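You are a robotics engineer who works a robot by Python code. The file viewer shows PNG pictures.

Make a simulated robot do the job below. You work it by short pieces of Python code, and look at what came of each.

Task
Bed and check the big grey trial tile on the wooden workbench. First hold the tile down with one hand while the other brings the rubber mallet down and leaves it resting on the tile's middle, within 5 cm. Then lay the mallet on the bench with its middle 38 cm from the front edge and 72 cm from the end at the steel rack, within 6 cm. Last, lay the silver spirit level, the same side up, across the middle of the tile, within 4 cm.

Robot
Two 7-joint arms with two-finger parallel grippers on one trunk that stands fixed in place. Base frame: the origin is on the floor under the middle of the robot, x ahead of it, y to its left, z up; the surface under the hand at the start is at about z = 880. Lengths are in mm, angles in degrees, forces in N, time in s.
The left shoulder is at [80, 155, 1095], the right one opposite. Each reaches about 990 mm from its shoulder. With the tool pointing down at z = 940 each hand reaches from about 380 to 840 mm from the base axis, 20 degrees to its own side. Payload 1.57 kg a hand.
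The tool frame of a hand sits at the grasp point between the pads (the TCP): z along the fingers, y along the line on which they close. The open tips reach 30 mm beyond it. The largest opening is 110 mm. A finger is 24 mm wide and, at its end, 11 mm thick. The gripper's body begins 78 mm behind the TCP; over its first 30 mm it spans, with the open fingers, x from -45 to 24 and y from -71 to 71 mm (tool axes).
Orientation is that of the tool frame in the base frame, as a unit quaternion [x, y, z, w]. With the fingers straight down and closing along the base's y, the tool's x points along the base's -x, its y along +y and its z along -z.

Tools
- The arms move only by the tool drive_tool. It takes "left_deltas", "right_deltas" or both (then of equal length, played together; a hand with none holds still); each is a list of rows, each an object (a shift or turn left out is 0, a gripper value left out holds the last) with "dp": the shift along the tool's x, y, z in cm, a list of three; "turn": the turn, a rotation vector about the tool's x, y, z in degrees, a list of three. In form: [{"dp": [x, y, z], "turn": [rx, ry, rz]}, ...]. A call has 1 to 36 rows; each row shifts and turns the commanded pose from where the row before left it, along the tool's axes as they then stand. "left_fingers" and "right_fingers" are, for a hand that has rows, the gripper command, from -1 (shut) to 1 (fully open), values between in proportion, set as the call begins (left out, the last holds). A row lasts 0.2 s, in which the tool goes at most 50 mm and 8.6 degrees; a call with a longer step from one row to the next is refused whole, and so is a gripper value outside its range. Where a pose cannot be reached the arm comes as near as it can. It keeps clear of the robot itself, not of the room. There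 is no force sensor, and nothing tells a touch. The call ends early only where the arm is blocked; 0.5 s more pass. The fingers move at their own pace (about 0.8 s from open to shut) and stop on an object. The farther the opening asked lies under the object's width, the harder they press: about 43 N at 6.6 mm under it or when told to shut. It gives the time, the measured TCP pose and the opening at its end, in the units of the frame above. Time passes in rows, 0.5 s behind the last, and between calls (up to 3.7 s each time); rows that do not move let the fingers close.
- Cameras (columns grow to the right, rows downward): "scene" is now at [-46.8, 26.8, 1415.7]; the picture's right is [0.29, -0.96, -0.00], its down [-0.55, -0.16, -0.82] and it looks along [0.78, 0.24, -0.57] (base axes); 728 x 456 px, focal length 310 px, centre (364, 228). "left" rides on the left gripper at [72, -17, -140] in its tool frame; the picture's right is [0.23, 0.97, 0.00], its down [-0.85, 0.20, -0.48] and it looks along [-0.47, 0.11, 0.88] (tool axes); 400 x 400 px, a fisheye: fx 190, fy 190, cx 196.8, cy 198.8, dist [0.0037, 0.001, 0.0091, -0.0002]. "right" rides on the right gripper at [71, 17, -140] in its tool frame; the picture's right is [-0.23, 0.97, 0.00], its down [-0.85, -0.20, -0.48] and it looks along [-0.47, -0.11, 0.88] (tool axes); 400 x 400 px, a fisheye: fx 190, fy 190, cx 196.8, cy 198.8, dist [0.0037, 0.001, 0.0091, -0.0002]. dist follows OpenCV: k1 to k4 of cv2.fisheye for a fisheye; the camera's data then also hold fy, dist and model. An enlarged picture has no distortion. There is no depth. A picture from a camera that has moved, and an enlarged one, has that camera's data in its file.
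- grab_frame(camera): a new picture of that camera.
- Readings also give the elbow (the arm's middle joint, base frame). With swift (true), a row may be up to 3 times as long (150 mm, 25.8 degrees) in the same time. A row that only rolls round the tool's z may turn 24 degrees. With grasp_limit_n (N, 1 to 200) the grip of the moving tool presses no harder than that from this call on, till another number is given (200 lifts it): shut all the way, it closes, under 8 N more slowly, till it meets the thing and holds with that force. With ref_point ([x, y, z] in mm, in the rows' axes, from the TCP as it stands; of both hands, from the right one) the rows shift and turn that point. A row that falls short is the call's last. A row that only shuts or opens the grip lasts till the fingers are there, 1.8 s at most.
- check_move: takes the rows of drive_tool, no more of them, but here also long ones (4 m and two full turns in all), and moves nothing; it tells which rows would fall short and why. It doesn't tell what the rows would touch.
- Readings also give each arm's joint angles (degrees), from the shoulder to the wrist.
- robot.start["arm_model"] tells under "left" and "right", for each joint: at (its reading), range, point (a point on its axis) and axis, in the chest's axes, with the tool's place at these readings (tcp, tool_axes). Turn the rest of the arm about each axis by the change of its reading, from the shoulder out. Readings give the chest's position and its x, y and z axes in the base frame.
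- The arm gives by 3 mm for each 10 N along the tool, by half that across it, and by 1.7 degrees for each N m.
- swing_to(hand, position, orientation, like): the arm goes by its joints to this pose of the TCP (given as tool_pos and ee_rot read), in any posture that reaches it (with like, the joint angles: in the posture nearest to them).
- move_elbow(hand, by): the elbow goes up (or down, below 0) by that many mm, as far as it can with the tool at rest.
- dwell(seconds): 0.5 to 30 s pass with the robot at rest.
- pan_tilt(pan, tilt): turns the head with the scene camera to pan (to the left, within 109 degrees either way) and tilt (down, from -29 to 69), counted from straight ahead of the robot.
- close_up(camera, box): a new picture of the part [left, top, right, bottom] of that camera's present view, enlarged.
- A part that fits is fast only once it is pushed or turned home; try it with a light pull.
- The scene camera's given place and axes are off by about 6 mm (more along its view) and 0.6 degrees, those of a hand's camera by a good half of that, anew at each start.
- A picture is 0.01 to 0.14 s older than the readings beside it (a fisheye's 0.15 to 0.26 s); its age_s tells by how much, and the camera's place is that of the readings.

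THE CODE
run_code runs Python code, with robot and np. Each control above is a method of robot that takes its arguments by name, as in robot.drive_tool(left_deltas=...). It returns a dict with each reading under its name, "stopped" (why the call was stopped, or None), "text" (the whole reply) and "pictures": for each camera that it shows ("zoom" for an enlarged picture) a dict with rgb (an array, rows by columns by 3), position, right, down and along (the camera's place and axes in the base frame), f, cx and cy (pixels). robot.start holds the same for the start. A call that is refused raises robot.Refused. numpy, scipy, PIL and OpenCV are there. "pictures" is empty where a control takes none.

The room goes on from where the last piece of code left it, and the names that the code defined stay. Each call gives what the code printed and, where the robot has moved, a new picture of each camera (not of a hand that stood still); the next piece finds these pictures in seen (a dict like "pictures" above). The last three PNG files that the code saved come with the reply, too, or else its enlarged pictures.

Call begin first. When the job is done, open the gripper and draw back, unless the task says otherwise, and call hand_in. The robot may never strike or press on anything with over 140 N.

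Request:
begin()

```text
The code runs in /workdir/runs/start0.
time_s: 0.0
left_tool_pos: [609.4, 284.6, 1174.4]
left_ee_rot: [0.0, 1.0, 0.0, -0.001]
left_gripper_width: 109.9
left_joint angles: [7.4, 21.5, -1.2, 76.5, -8.7, 80.6, -7.1]
left_elbow: [258.9, 234.0, 1436.8]
right_tool_pos: [492.1, -238.3, 1108.7]
right_ee_rot: [0.0, 1.0, 0.0, -0.003]
right_gripper_width: 110.0
right_joint angles: [5.5, 6.3, -0.3, 109.7, -10.2, 63.3, -1.3]
right_elbow: [159.9, -223.4, 1477.2]
chest position: [83.8, 0.0, 1094.6]
chest axes: [[1.0, 0.0004, -0.003], [-0.0004, 1.0, -0.0001], [0.003, 0.0001, 1.0]]
head pan, tilt: [16.7, 34.9]
at 0 s; pictures: scene, right, left
```

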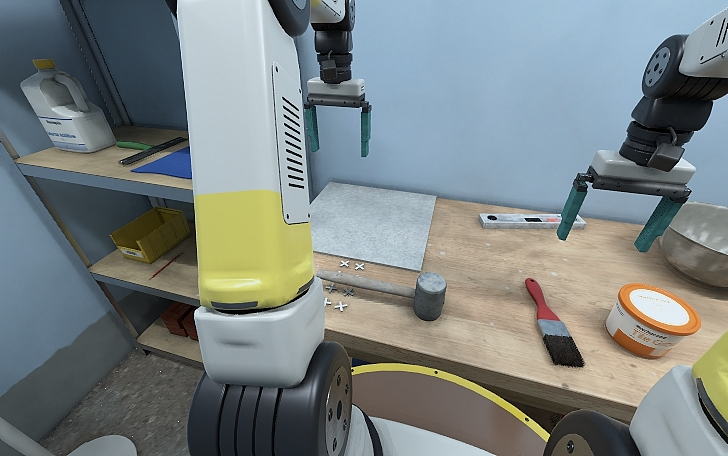

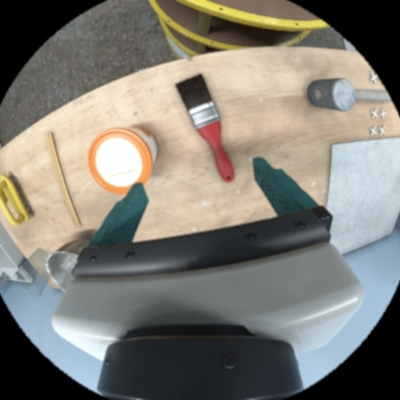

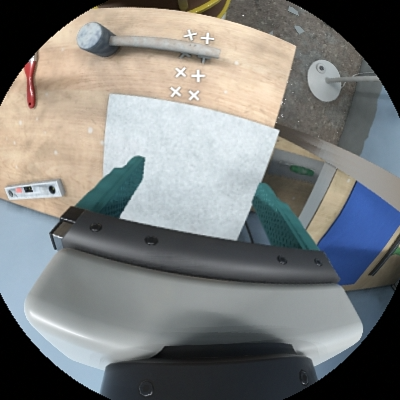

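```python
import pprint
s=robot.start
for k,v in s.items():
    if k not in('pictures','text'): pprint.pprint((k,v))
for k,p in s['pictures'].items():
    print(k,{a:b for a,b in p.items() if a!='rgb'})
r=robot.close_up(camera='scene',box=[290,160,480,340])
r=robot.close_up(camera='scene',box=[460,170,640,280])
r=robot.close_up(camera='left',box=[60,0,300,240])
print(r['text'])
```

```text
('stopped', None)
('time_s', 0.0)
('left_tool_pos', [609.4, 284.6, 1174.4])
('left_ee_rot', [0.0, 1.0, 0.0, -0.001])
('left_gripper_width', 109.9)
('left_joint angles', [7.4, 21.5, -1.2, 76.5, -8.7, 80.6, -7.1])
('left_elbow', [258.9, 234.0, 1436.8])
('right_tool_pos', [492.1, -238.3, 1108.7])
('right_ee_rot', [0.0, 1.0, 0.0, -0.003])
('right_gripper_width', 110.0)
('right_joint angles', [5.5, 6.3, -0.3, 109.7, -10.2, 63.3, -1.3])
('right_elbow', [159.9, -223.4, 1477.2])
('chest position', [83.8, 0.0, 1094.6])
('chest axes',
 [[1.0, 0.0004, -0.003], [-0.0004, 1.0, -0.0001], [0.003, 0.0001, 1.0]])
('head pan, tilt', [16.7, 34.9])
('arm_model',
 {'left': {'at': [7.36, 21.49, -1.2, 76.5, -8.73, 80.64, -7.14],
           'axis': [[-0.0029, 0.1592, 0.9872],
                    [-0.1276, 0.9791, -0.1583],
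                    [-0.3606, -0.1945, -0.9122],
                    [-0.147, 0.9777, -0.1503],
                    [-0.9798, -0.123, 0.1576],
                    [-0.1247, 0.9922, -0.0004],
                    [-0.0051, -0.0002, 1.0]],
           'point': [[-2.8, 131.0, -147.7],
                     [-3.3, 154.9, 0.4],
                     [39.2, 177.8, 107.7],
                     [173.7, 234.2, 343.5],
                     [287.9, 254.5, 363.5],
                     [519.7, 283.6, 326.2],
                     [520.0, 283.6, 256.2]],
           'range': [[-129.0, 129.0],
                     [-84.0, 118.0],
                     [-147.0, 147.0],
                     [2.0, 147.0],
                     [-164.0, 164.0],
                     [-115.0, 115.0],
                     [-172.0, 172.0]],
           'slides': [False, False, False, False, False, False, False],
           'tcp': [520.9, 283.7, 83.2],
           'tool_axes': [[-1.0, -0.0004, -0.0051],
                         [-0.0004, 1.0, 0.0002],
                         [0.0051, 0.0002, -1.0]]},
  'right': {'at': [5.49, 6.31, -0.28, 109.71, -10.17, 63.31, -1.27],
            'axis': [[0.0029, 0.1594, -0.9872],
                     [0.0953, 0.9827, 0.159],
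                     [0.1065, -0.1688, 0.9799],
                     [0.1, 0.9823, 0.1584],
                     [0.8954, -0.0195, -0.4448],
                     [0.0218, 0.9998, 0.0003],
                     [0.0049, 0.0001, -1.0]],
            'point': [[-2.8, -131.2, -147.7],
                      [-3.3, -155.1, 0.3],
                      [9.3, -175.0, 115.6],
                      [76.6, -224.4, 380.0],
                      [193.0, -233.8, 364.4],
                      [404.8, -238.4, 259.2],
                      [405.1, -238.4, 189.2]],
            'range': [[-129.0, 129.0],
                      [-84.0, 118.0],
                      [-147.0, 147.0],
                      [2.0, 147.0],
                      [-164.0, 164.0],
                      [-115.0, 115.0],
                      [-172.0, 172.0]],
            'slides': [False, False, False, False, False, False, False],
            'tcp': [406.0, -238.3, 16.2],
            'tool_axes': [[-1.0, -0.0003, -0.0049],
                          [-0.0003, 1.0, 0.0001],
                          [0.0049, 0.0001, -1.0]]}})
scene {'position': array([ -46.8,   26.8, 1415.7]), 'right': array([ 2.872e-01, -9.579e-01, -8.000e-04]), 'down': array([-0.5501, -0.1643, -0.8188]), 'along': array([ 0.7842,  0.2355, -0.5741]), 'f': 309.7, 'cx': 364.0, 'cy': 228.0, 'age_s': 0.032}
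right {'position': array([ 422.4, -221. , 1248. ]), 'right': array([0.2277, 0.9737, 0.    ]), 'down': array([ 0.8553, -0.2001,  0.4778]), 'along': array([ 0.4653, -0.1087, -0.8785]), 'f': 190.0, 'cx': 196.8, 'cy': 198.8, 'fy': 190.0, 'dist': array([ 0.0037,  0.001 ,  0.0091, -0.0002]), 'model': 'fisheye', 'age_s': 0.237}
left {'position': array([ 535.5,  267.5, 1314.5]), 'right': array([-0.229 ,  0.9735,  0.002 ]), 'down': array([0.8559, 0.2004, 0.4768]), 'along': array([ 0.4636,  0.1109, -0.8791]), 'f': 190.0, 'cx': 196.8, 'cy': 198.8, 'fy': 190.0, 'dist': array([ 0.0037,  0.001 ,  0.0091, -0.0002]), 'model': 'fisheye', 'age_s': 0.153}
0.49 times; it has an f, cx and cy of its own
at 0 s; pictures: 002_zoom.png, 003_zoom.png, 004_zoom.png
```

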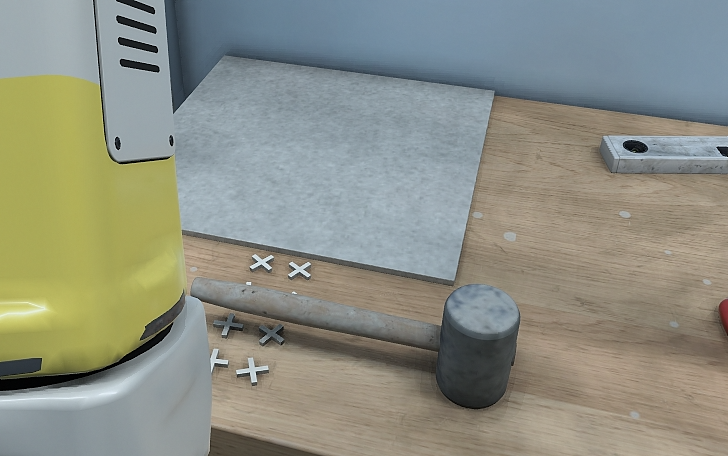

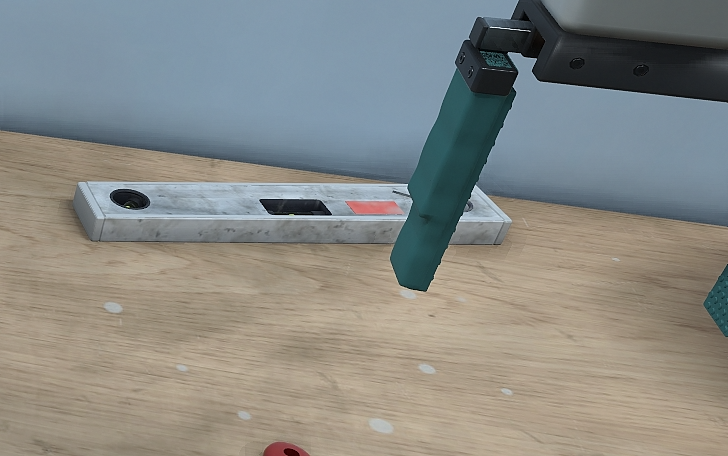

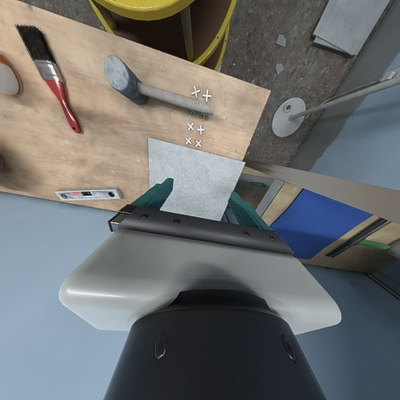

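```python
import numpy as np, cv2
from PIL import Image, ImageDraw
from scipy.spatial.transform import Rotation as Rot
np.set_printoptions(precision=1,suppress=True)
def ray(p,u,v):
    if p.get('model')=='fisheye':
        x=(u-p['cx'])/p['f']; y=(v-p['cy'])/p['fy']
        td=np.hypot(x,y); k=p['dist']; th=td
        for _ in range(20):
            g=th*(1+k[0]*th**2+k[1]*th**4+k[2]*th**6+k[3]*th**8)-td
            dg=1+3*k[0]*th**2+5*k[1]*th**4+7*k[2]*th**6+9*k[3]*th**8
            th-=g/dg
        s=np.sin(th)/max(td,1e-9)
        d=np.array([x*s,y*s,np.cos(th)])
    else:
        d=np.array([(u-p['cx'])/p['f'],(v-p['cy'])/p.get('fy',p['f']),1.])
    D=d[0]*np.array(p['right'])+d[1]*np.array(p['down'])+d[2]*np.array(p['along'])
    return np.array(p['position'],float),D/np.linalg.norm(D)
def onz(p,u,v,z):
    o,d=ray(p,u,v); return o+d*(z-o[2])/d[2]
def proj(p,P):
    q=np.array(P,float)-p['position']
    c=np.array([q@p['right'],q@p['down'],q@p['along']])
    if p.get('model')=='fisheye':
        r=np.hypot(c[0],c[1]); th=np.arctan2(r,c[2]); k=p['dist']
        td=th*(1+k[0]*th**2+k[1]*th**4+k[2]*th**6+k[3]*th**8)
        return np.array([p['cx']+p['f']*td*c[0]/max(r,1e-9),p['cy']+p['fy']*td*c[1]/max(r,1e-9)])
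    return np.array([p['cx']+p['f']*c[0]/c[2],p['cy']+p.get('fy',p['f'])*c[1]/c[2]])
def tri(*obs):
    A=np.zeros((3,3));b=np.zeros(3);rs=[]
    for p,u,v in obs:
        o,d=ray(p,u,v);M=np.eye(3)-np.outer(d,d);A+=M;b+=M@o;rs.append((o,M))
    X=np.linalg.solve(A,b)
    return X,[round(float(np.linalg.norm(M@(X-o))),1) for o,M in rs]
def save(p,name,scale=2,box=None):
    im=Image.fromarray(p['rgb'])
    if box: im=im.crop(box)
    im=im.resize((im.width*scale,im.height*scale),Image.LANCZOS); im.save(name)
S0=robot.start['pictures']
save(S0['left'],'l.png',3); save(S0['right'],'r.png',3); save(S0['scene'],'s.png',2)
```

```text
at 0 s; pictures: l.png, r.png, s.png
```

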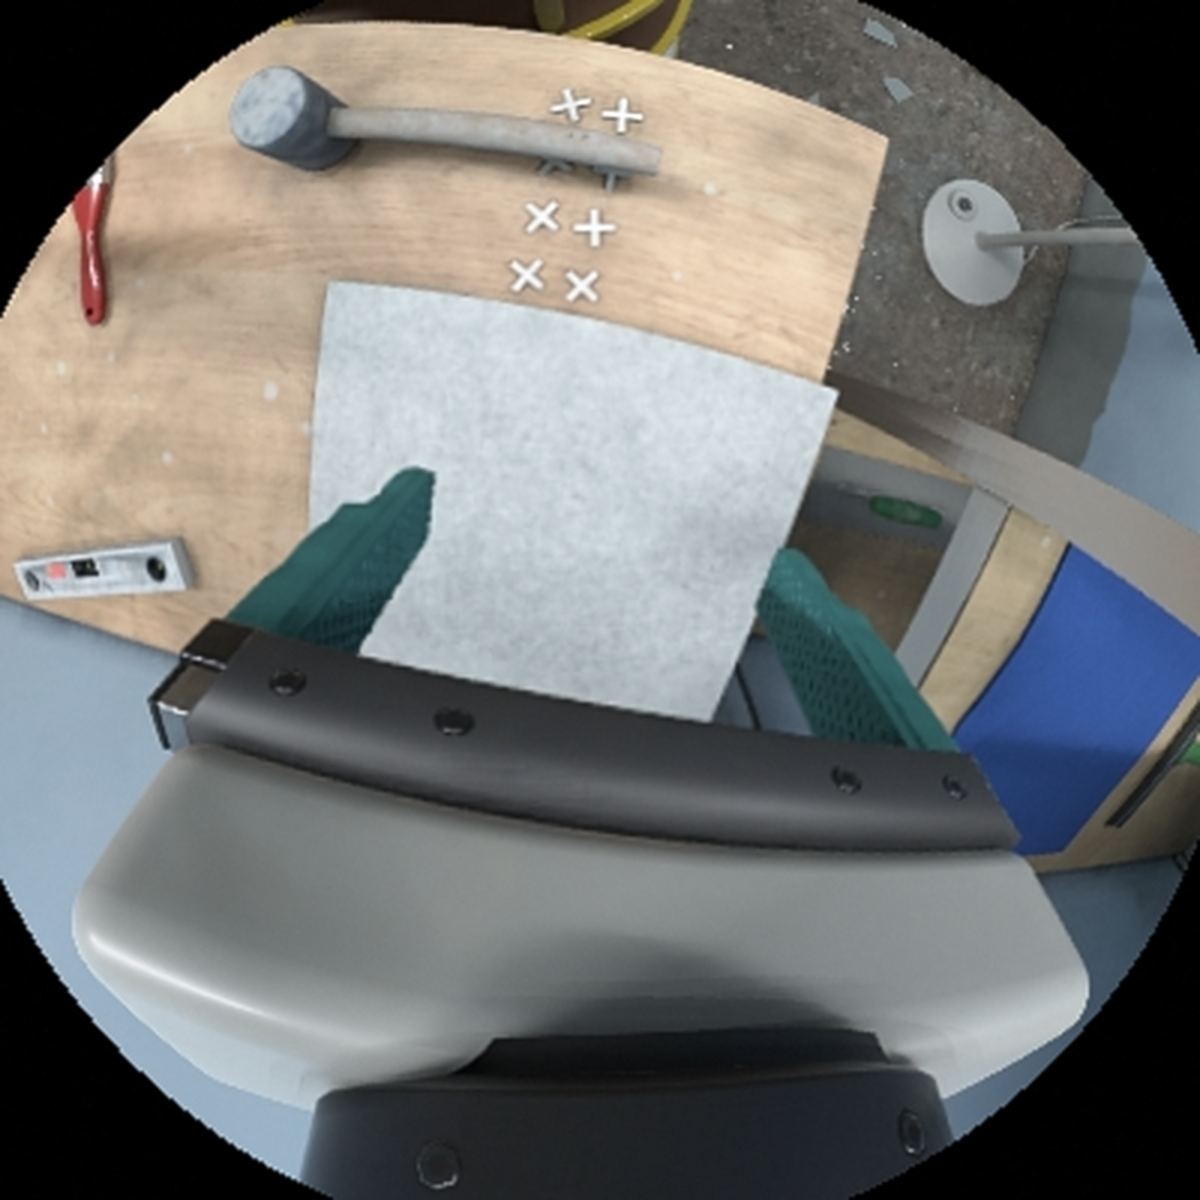

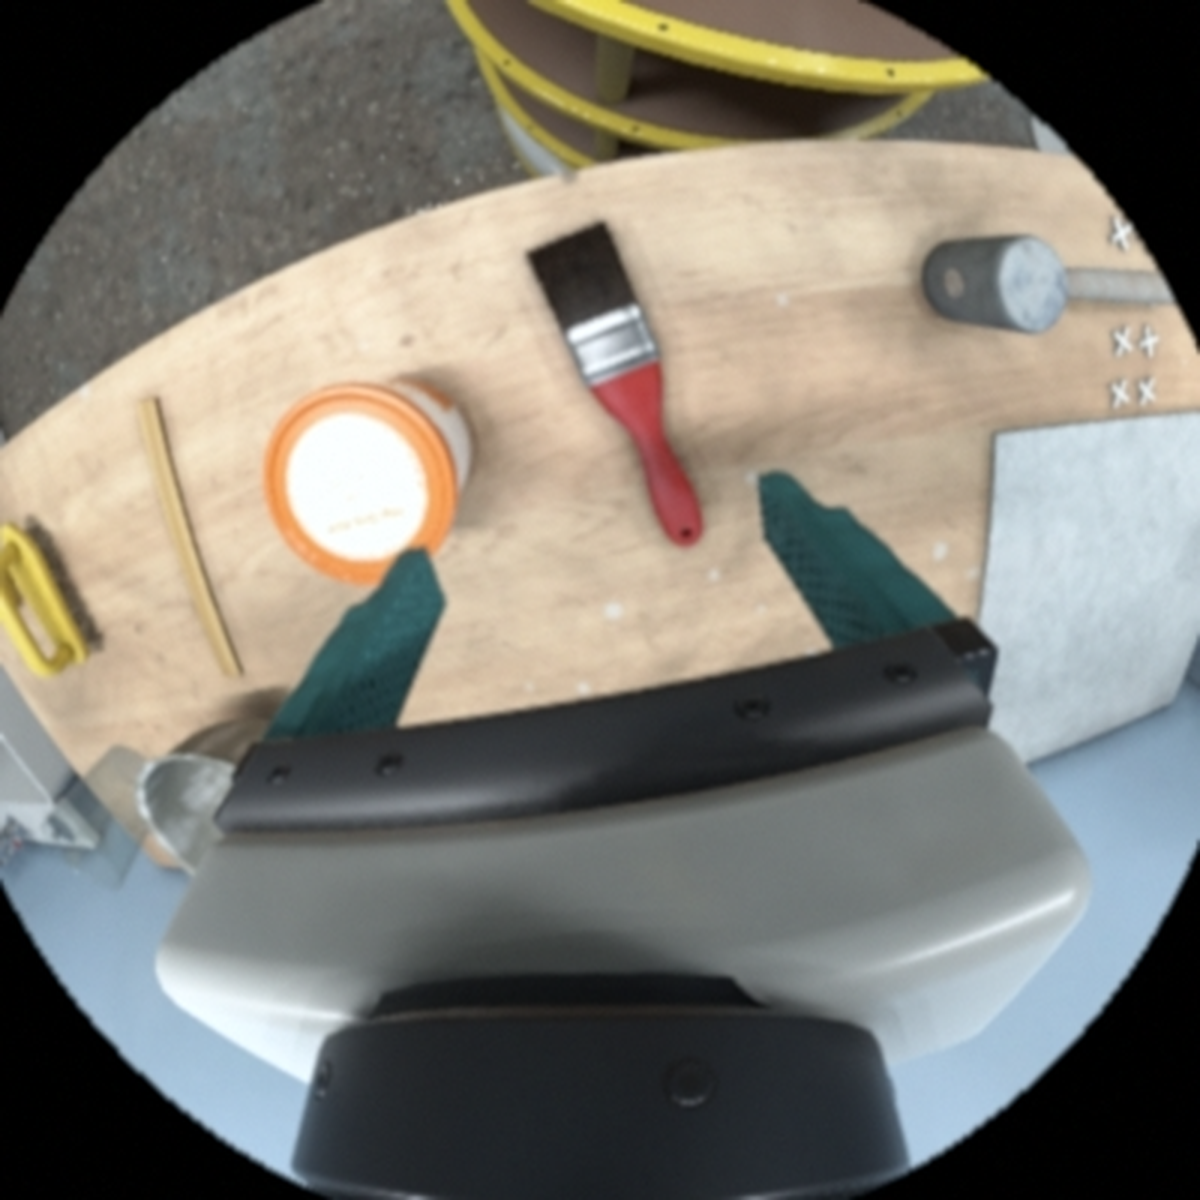

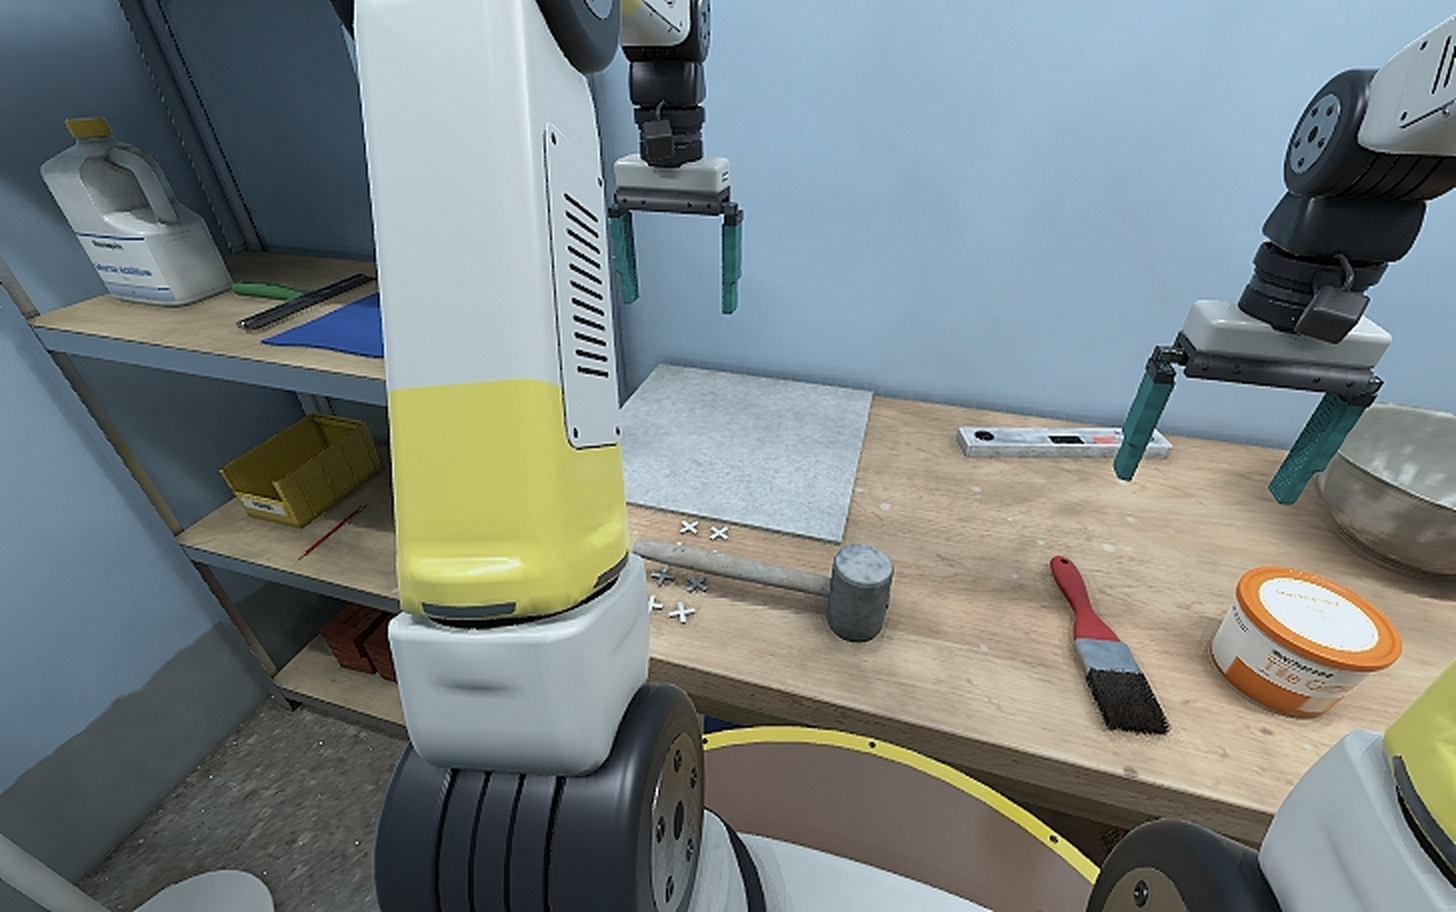

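```python
L,R,S=S0['left'],S0['right'],S0['scene']
def o(p,u,v,s): return (p,(u+.5)/s-.5,(v+.5)/s-.5)
print('tile FR',tri(o(L,329,282,3),o(R,996,434,3),o(S,840,540,2)))
print('tile BR',tri(o(R,1028,762,3),o(S,873,392,2)))
print('mallet top',tri(o(L,268,110,3),o(R,1034,283,3),o(S,863,564,2)))
print('spacer a',tri(o(L,526,276,3),o(R,1121,392,3),o(S,720,533,2)))
print('spacer b',tri(o(L,582,286,3),o(R,1147,390,3),o(S,689,527,2)))
print('spot',tri(o(L,270,390,3),o(R,940,550,3),o(S,885,507,2)))
print('brush hole',tri(o(L,92,313,3),o(R,686,533,3),o(S,1061,561,2)))
print('level hole',tri(o(L,156,568,3),o(S,985,436,2)))
for nm,(p,u,v),z in [('tile FL',o(L,838,391,3),890),('bench FL',o(L,888,139,3),880),('bench L',o(L,824,380,3),880),('tile BL',o(S,660,364,2),890),('tile BR',o(S,873,392,2),890),
   ('front',o(L,500,31,3),880),('front',o(L,700,64,3),880),('front',o(R,600,167,3),880),('front',o(R,300,257,3),880),('front',o(R,900,142,3),880),('front',o(S,700,668,2),880),('front',o(S,1200,797,2),880),
   ('handle end',o(L,660,160,3),925),('back',o(S,1200,437,2),880),('back',o(S,900,398,2),880)]:
    print(nm,onz(p,u,v,z))
```

```text
tile FR (array([544.1,  61.9, 885.3]), [3.6, 3.2, 3.4])
tile BR (array([776.8,  55.4, 987. ]), [13.1, 13.1])
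mallet top (array([427.9,  30.8, 965.6]), [3.0, 4.6, 5.1])
spacer a (array([520.1, 212.7, 882.2]), [4.1, 5.3, 5.4])
spacer b (array([520. , 254.1, 881.4]), [4.7, 5.4, 4.6])
spot (array([637.2,  13.9, 877.1]), [2.7, 3.5, 4.0])
brush hole (array([ 576.2, -194.1,  890.4]), [2.4, 3.3, 4.7])
level hole (array([ 827.7, -119.5,  893.3]), [3.0, 3.0])
tile FL [537.8 466.1 890. ]
bench FL [320.5 453.1 880. ]
bench L [533.4 456.  880. ]
tile BL [924.4 452.7 890. ]
tile BR [929.8  58.1 890. ]
front [324.6 150.6 880. ]
front [318.9 298.2 880. ]
front [ 330.6 -194.2  880. ]
front [ 325.1 -395.3  880. ]
front [331.7   8.6 880. ]
front [319.1 167.  880. ]
front [ 319.3 -278.5  880. ]
handle end [420.2 286.4 925. ]
back [ 948.8 -449.9  880. ]
back [940.2  11.5 880. ]
at 0 s; pictures: none, as the robot has not moved
```

```python
ST={'last':robot.start}
CMD={h:(np.array(robot.start[h+'_tool_pos'],float),Rot.from_quat(robot.start[h+'_ee_rot'])) for h in('left','right')}
def meas(h,r=None):
    r=r or ST['last']; return np.array(r[h+'_tool_pos'],float),Rot.from_quat(r[h+'_ee_rot'])
DOWN=Rot.from_quat([0,1,0,0])
def ori(yaw=0,tilt=0,roll=0):
    # yaw about base z; tilt about tool y (positive: fingers swing toward tool +x); roll about tool x
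    return Rot.from_euler('z',yaw,degrees=True)*DOWN*Rot.from_euler('y',tilt,degrees=True)*Rot.from_euler('x',roll,degrees=True)
def mkrows(start,wps,step=25,astep=6,ease=True):
    p,Rr=start; rows=[]
    for (q,Q) in wps:
        q=np.array(q,float); Q=Rr if Q is None else Q
        rv=(Rr.inv()*Q).as_rotvec()
        k=1.5 if ease else 1
        n=max(1,int(np.ceil(k*max(np.linalg.norm(q-p)/step,np.degrees(np.linalg.norm(rv))/astep))))
        p0,R0=p.copy(),Rr
        for i in range(1,n+1):
            t=i/n
            if ease: t=t*t*(3-2*t)
            pn=p0+(q-p0)*t; Rn=R0*Rot.from_rotvec(rv*t)
            rows.append({'dp':(Rr.inv().apply(pn-p)/10).tolist(),'turn':np.degrees((Rr.inv()*Rn).as_rotvec()).tolist()})
            p,Rr=pn,Rn
    return rows,(p,Rr)
def show(h,r):
    p,Q=meas(h,r); c,C=CMD[h]
    print(h,'pos',p,'err',p-c,'ang %.1f'%np.degrees((C.inv()*Q).magnitude()),'w',r[h+'_gripper_width'],'q',r[h+'_joint angles'],'elbow',r[h+'_elbow'],'t',r['time_s'],'stopped',r['stopped'])
def go(h,*wps,step=35,astep=8,fingers=None,ease=True,**kw):
    rows,end=mkrows(CMD[h],wps,step,astep,ease)
    for i in range(0,len(rows),36):
        a={h+'_deltas':rows[i:i+36]}
        if fingers is not None: a[h+'_fingers']=fingers
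        r=robot.drive_tool(**a,**kw); ST['last']=r
        if r['stopped']:
            print('STOP',r['text']); CMD[h]=meas(h,r); show(h,r); return r
    CMD[h]=end; show(h,r); return r
def grip(h,v,n=6,**kw):
    r=robot.drive_tool(**{h+'_deltas':[{'dp':[0,0,0]}]*n,h+'_fingers':v},**kw); ST['last']=r; show(h,r); return r
def chk(h,*wps,start=None):
    rows,end=mkrows(CMD[h],wps,1e5,170,False)
    r=robot.check_move(**{h+'_deltas':rows}); print(r['text']); return r
AM=robot.start['arm_model']
CH=np.array(robot.start['chest position']); CA=np.array(robot.start['chest axes']).T
def fk(h,q,pts=False):
    m=AM[h]; Rm=np.eye(3); t=np.zeros(3); P=[]
    for i in range(7):
        a=np.array(m['axis'][i]); a/=np.linalg.norm(a); c=np.array(m['point'][i])
        P.append(CH+CA@(Rm@c+t))
        Ri=Rot.from_rotvec(a*np.radians(q[i]-m['at'][i])).as_matrix()
        t=t+Rm@(c-Ri@c); Rm=Rm@Ri
    p=CH+CA@(Rm@np.array(m['tcp'])+t); Q=Rot.from_matrix(CA@Rm@np.array(m['tool_axes']).T)
    return (p,Q,P) if pts else (p,Q)
print(fk('left',AM['left']['at'])[0],fk('right',AM['right']['at'])[0])
chk('right',([680,-230,1100],ori(0,-15)))
r=go('right',([680,-230,1100],ori(0,-15)))
print(r['text'])
```

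```text
[ 604.8  283.9 1176.2] [ 489.9 -238.1 1109.6]
every row is in reach
right pos [ 678.9 -229.5 1100.2] err [-1.1  0.5  0.2] ang 0.2 w 110.0 q [4.1, 24.0, 0.5, 87.5, -10.0, 52.9, 0.0] elbow [273.4, -223.2, 1432.0] t 2.8 stopped None
time_s: 2.8
left_tool_pos: [609.7, 284.5, 1174.7]
left_ee_rot: [0.0, 1.0, 0.0, -0.001]
left_gripper_width: 109.9
left_joint angles: [7.4, 21.5, -1.2, 76.4, -8.7, 80.8, -7.1]
left_elbow: [258.9, 234.0, 1436.8]
right_tool_pos: [678.9, -229.5, 1100.2]
right_ee_rot: [0.0, 0.991, 0.001, 0.132]
right_gripper_width: 110.0
right_joint angles: [4.1, 24.0, 0.5, 87.5, -10.0, 52.9, 0.0]
right_elbow: [273.4, -223.2, 1432.0]
right joints allow a turn about the tool's z of: [220.0, -200.0]
chest position: [84.2, 0.0, 1094.6]
chest axes: [[1.0, 0.0, -0.0034], [0.0, 1.0, -0.0001], [0.0034, 0.0001, 1.0]]
head pan, tilt: [16.7, 34.9]
at 3 s; pictures: scene, right
```

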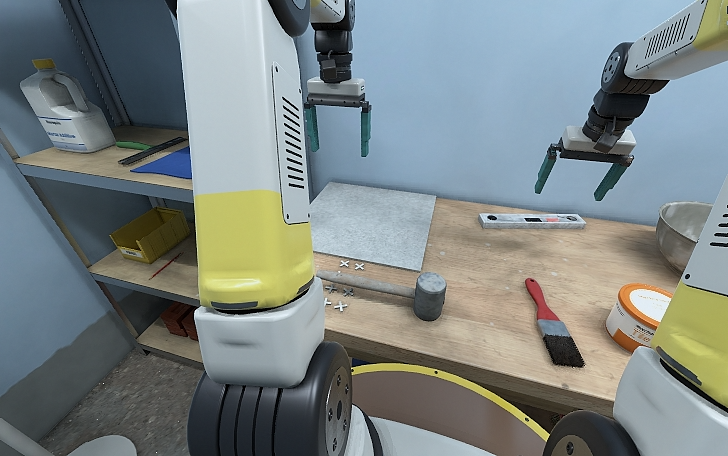

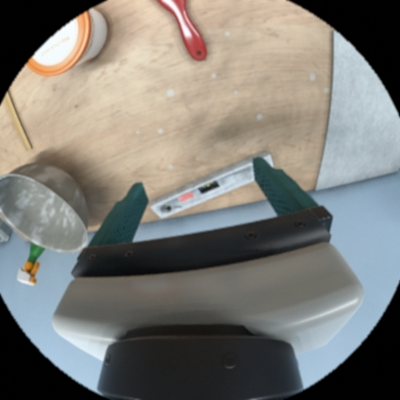

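```python
r=go('right',([760,-210,1060],ori(0,-20)))
R1=r['pictures']['right']
z1=robot.close_up(camera='scene',box=[470,185,600,255])['pictures']['zoom']
z2=robot.close_up(camera='right',box=[120,80,310,230])['pictures']['zoom']
print(z1['rgb'].shape,z2['rgb'].shape)
save(z1,'z1.png',2); save(z2,'z2.png',3)
```

```text
right pos [ 760.4 -208.  1061.5] err [0.4 2.  1.5] ang 0.2 w 110.0 q [2.2, 35.0, 0.3, 77.1, -10.9, 47.6, 2.2] elbow [335.4, -208.8, 1389.8] t 4.1 stopped None
Traceback (most recent call last):
  File "code5", line 3, in <module>
    R1=r['pictures']['right']
       ~~~~~~~~~~~~~^^^^^^^^^
KeyError: 'right'
at 4 s; pictures: scene, right
```

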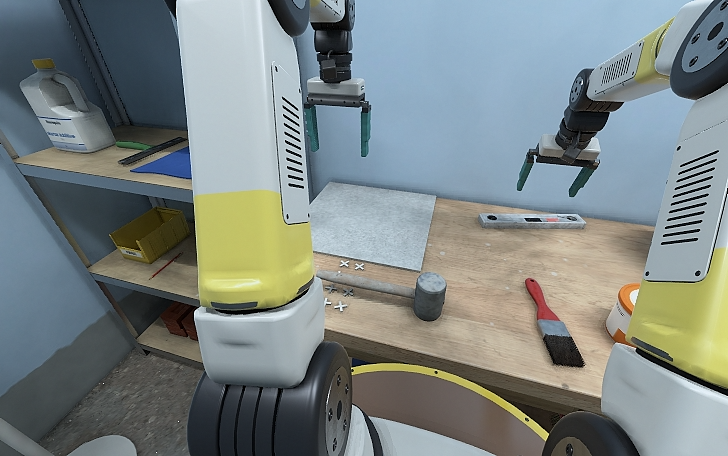

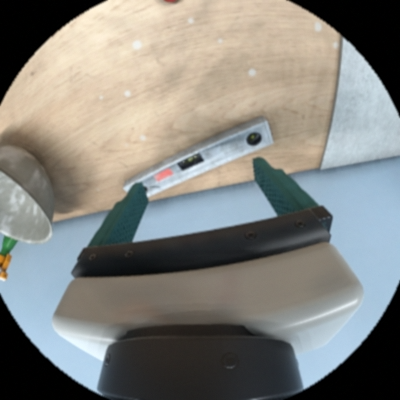

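```python
R1=seen['right']
z1=robot.close_up(camera='scene',box=[470,185,600,255])['pictures']['zoom']
z2=robot.close_up(camera='right',box=[115,90,295,230])['pictures']['zoom']
print(z1['rgb'].shape,z2['rgb'].shape)
save(z1,'z1.png',2); save(z2,'z2.png',3); save(R1,'r.png',3)
```

```text
(456, 728, 3) (400, 400, 3)
at 4 s; pictures: z1.png, z2.png, r.png
```

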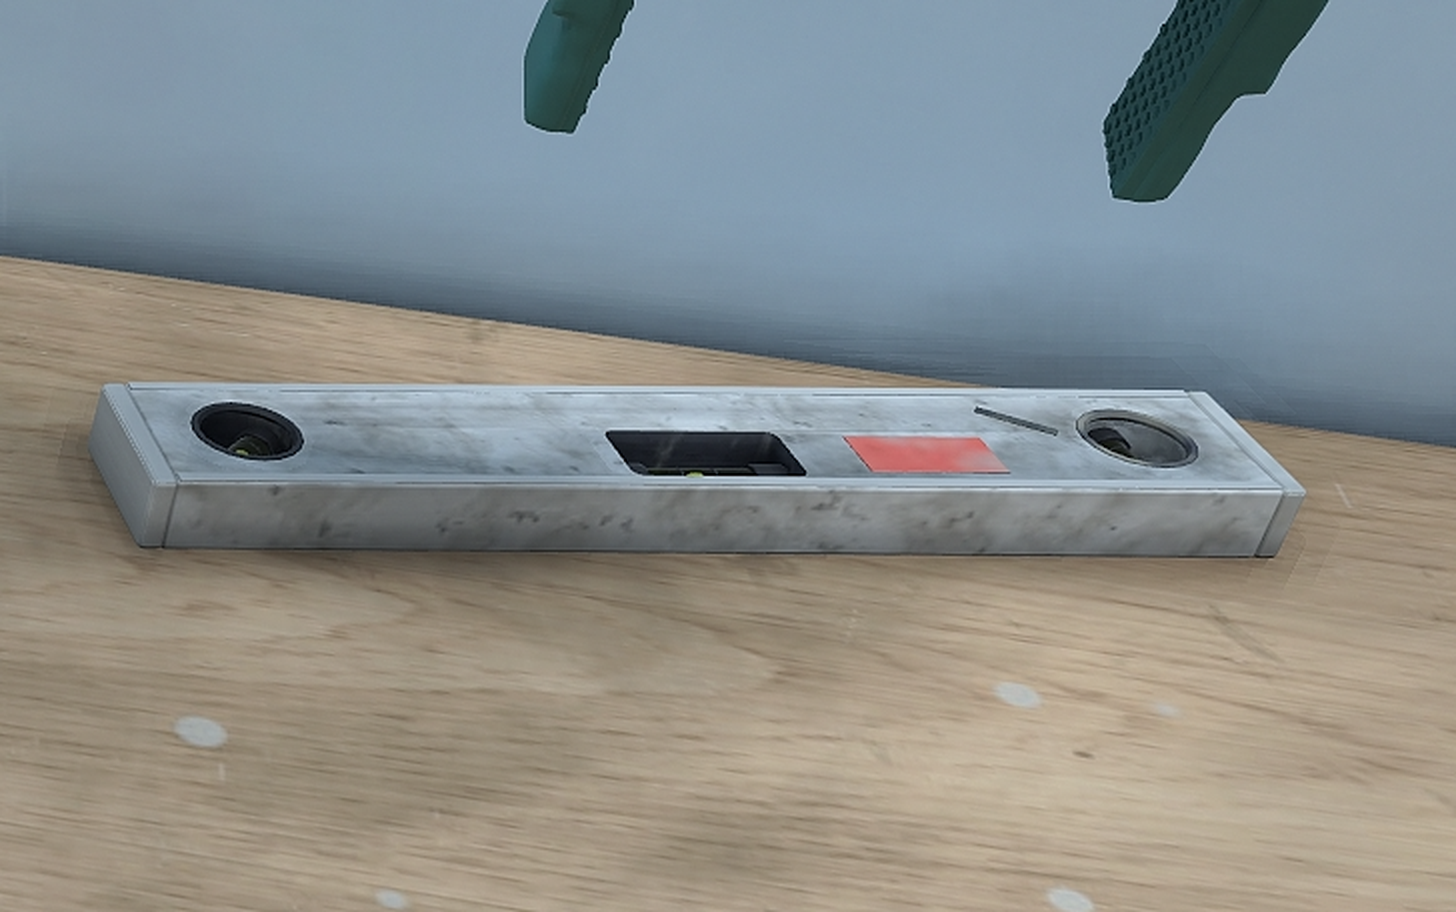

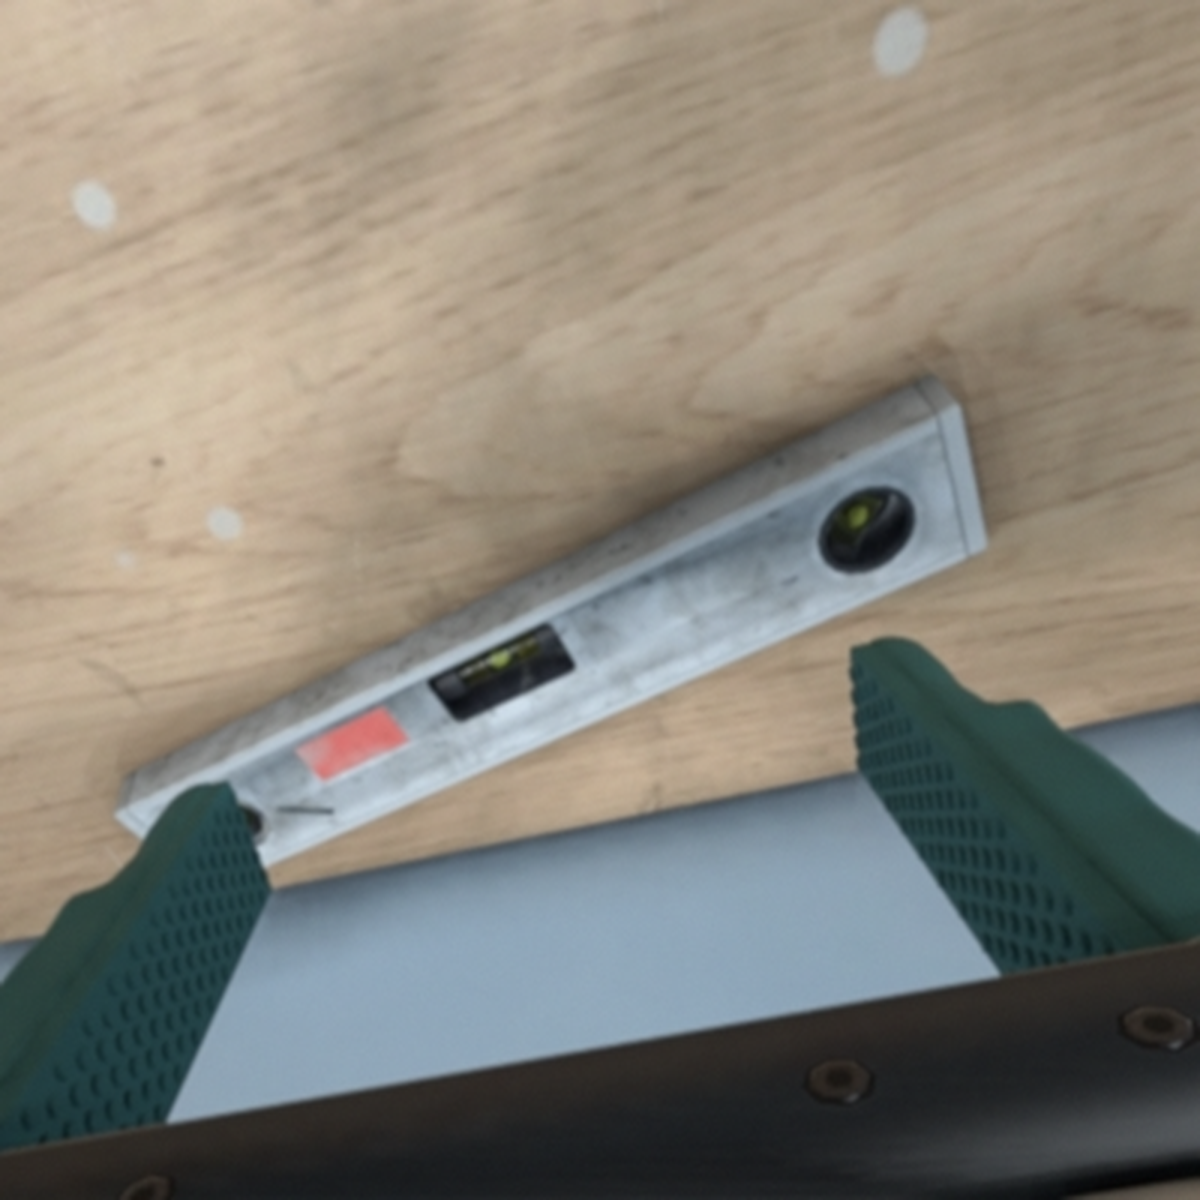

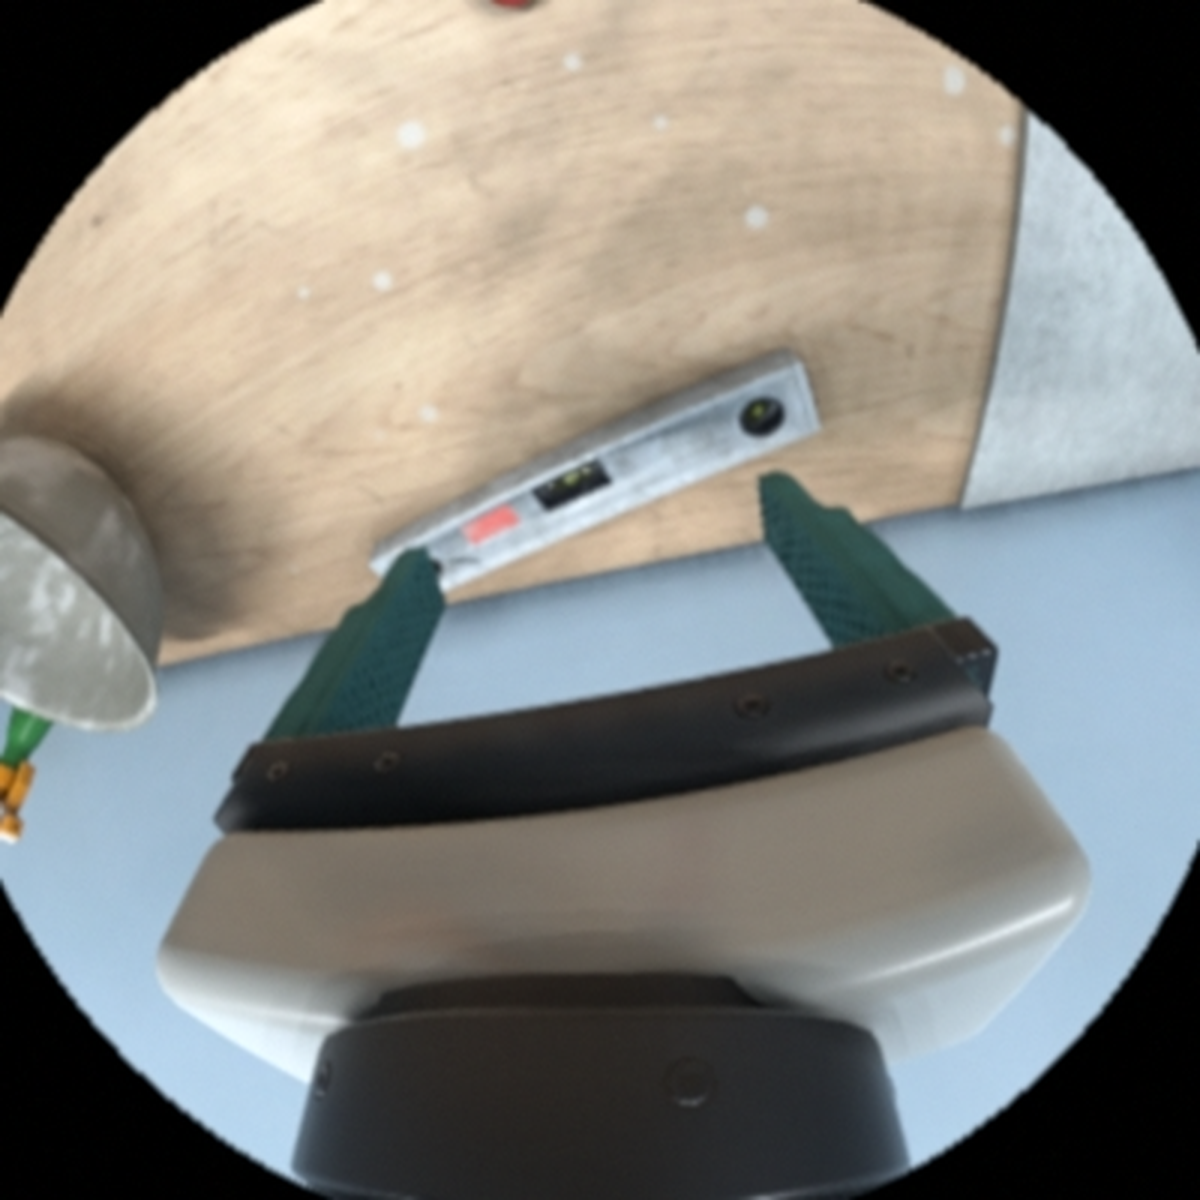

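```python
print('hole',tri(o(z1,247,431,2),o(z2,867,530,3)))
print('FL top',tri(o(z1,153,484,2),o(z2,960,404,3)))
print('BL top',tri(o(z1,106,384,2),o(z2,987,548,3)))
print('FR top',tri(o(z1,1305,492,2),o(z2,115,815,3)))
print('spot',tri(o(z1,200,732,2),o(z2,900,41,3)),tri(o(z1,1017,695,2),o(z2,224,523,3)),tri(o(z1,1069,900,2),o(z2,94,204,3)))
for z in (880,):
  print('spots',onz(z2,*o(z2,900,41,3)[1:],z),onz(z1,*o(z1,200,732,2)[1:],z))
for nm,(p,u,v),z in [('FLt',o(z2,960,404,3),902),('BLt',o(z2,987,548,3),902),('FRt',o(z2,115,815,3),902),('FLb',o(z2,937,372,3),880),('back',o(z2,600,820,3),880),('back',o(z2,1150,712,3),880),('tileBR',o(R1,962,508,3),889),('tile R',o(R1,1027,112,3),889),('bowl',o(R1,165,600,3),930)]:
    print(nm,onz(p,u,v,z))
chk('left',([470,160,1100],ori(90,0)))
chk('left',([470,160,1100],ori(-90,0)))
print(ori(90,0).as_matrix(),ori(90,20).as_matrix())
```

```text
hole (array([ 817.1, -114.5,  906.1]), [5.1, 5.1])
FL top (array([787.6, -90.4, 903.6]), [5.2, 5.2])
BL top (array([832.4, -78.9, 905.7]), [5.0, 5.0])
FR top (array([ 876. , -382.6,  893.5]), [6.8, 6.8])
spot (array([ 711.5, -103.8,  880.5]), [6.3, 6.3]) (array([ 785.9, -301.5,  876.6]), [7.1, 7.1]) (array([ 701.4, -296. ,  876.4]), [7.5, 7.5])
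spots [714.8 -97.7 880. ] [ 706.4 -108.6  880. ]
FLt [792.3 -84.9 902. ]
BLt [839.5 -72.6 902. ]
FRt [ 867.1 -368.8  902. ]
FLb [793.3 -83.5 880. ]
back [ 942.3 -205.6  880. ]
back [946.4   8.2 880. ]
tileBR [941.9  63.8 889. ]
tile R [654.9  62.7 889. ]
bowl [ 823.4 -518.3  930. ]
every row is in reach
every row is in reach
[[-0. -1.  0.]
 [-1.  0.  0.]
 [-0.  0. -1.]] [[-0.  -1.  -0. ]
 [-0.9  0.  -0.3]
 [ 0.3  0.  -0.9]]
at 4 s; pictures: scene
```

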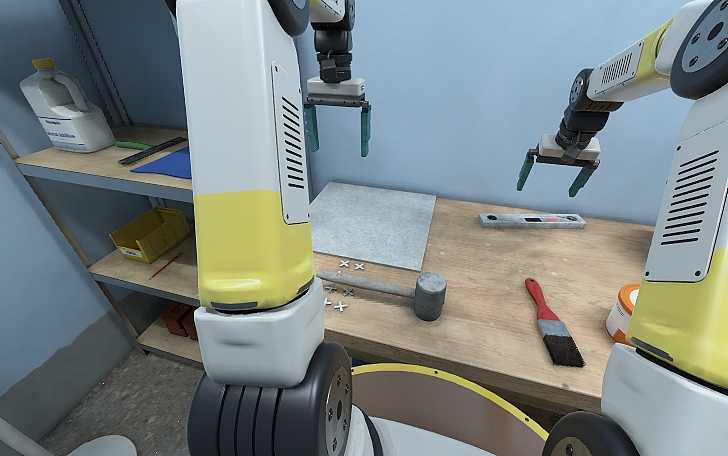

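```python
r=go('right',([520,-260,1120],ori(0,0)))
chk('left',([450,150,1090],ori(90,15)),([428,95,925],ori(90,15)))
r=go('left',([450,150,1090],ori(90,15)))
```

```text
right pos [ 517.5 -259.3 1118.6] err [-2.5  0.7 -1.4] ang 0.4 w 110.0 q [6.6, 9.2, -1.5, 103.5, -9.7, 65.8, -4.4] elbow [180.5, -228.2, 1468.9] t 6.6 stopped None
every row is in reach
left pos [ 448.   149.4 1090.7] err [-2.  -0.6  0.7] ang 0.2 w 109.9 q [-4.0, 1.7, -7.2, 120.7, 7.1, 57.9, 83.3] elbow [131.6, 219.5, 1481.0] t 11.2 stopped None
at 11 s; pictures: scene, right, left
```

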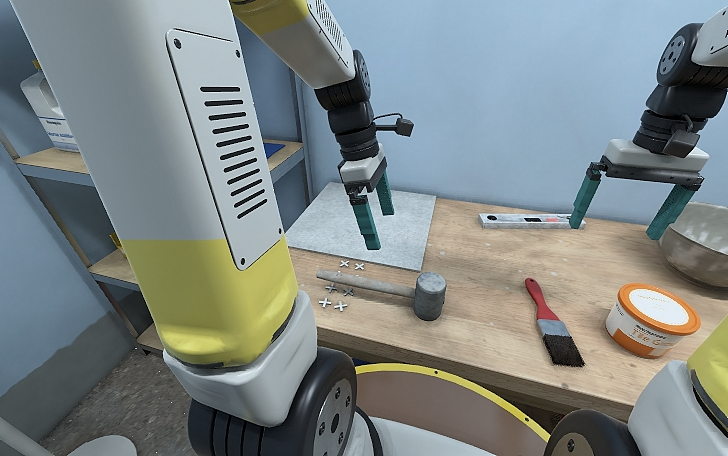

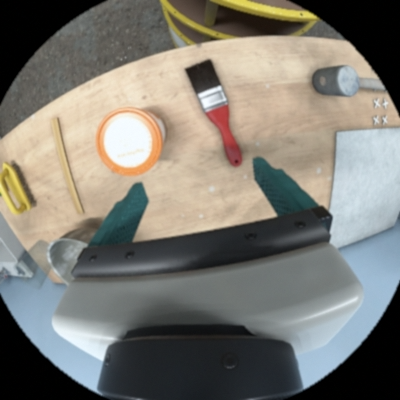

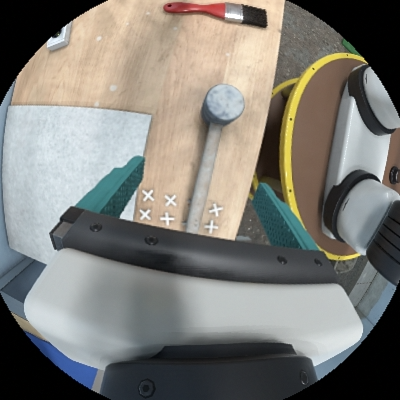

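```python
L2=seen['left']; R2=seen['right']
z3=robot.close_up(camera='scene',box=[305,245,465,335])['pictures']['zoom']
z4=robot.close_up(camera='left',box=[130,70,290,240])['pictures']['zoom']
save(z3,'z1.png',2); save(z4,'z2.png',3); save(L2,'l.png',3)
```

```text
at 11 s; pictures: z1.png, z2.png, l.png
```

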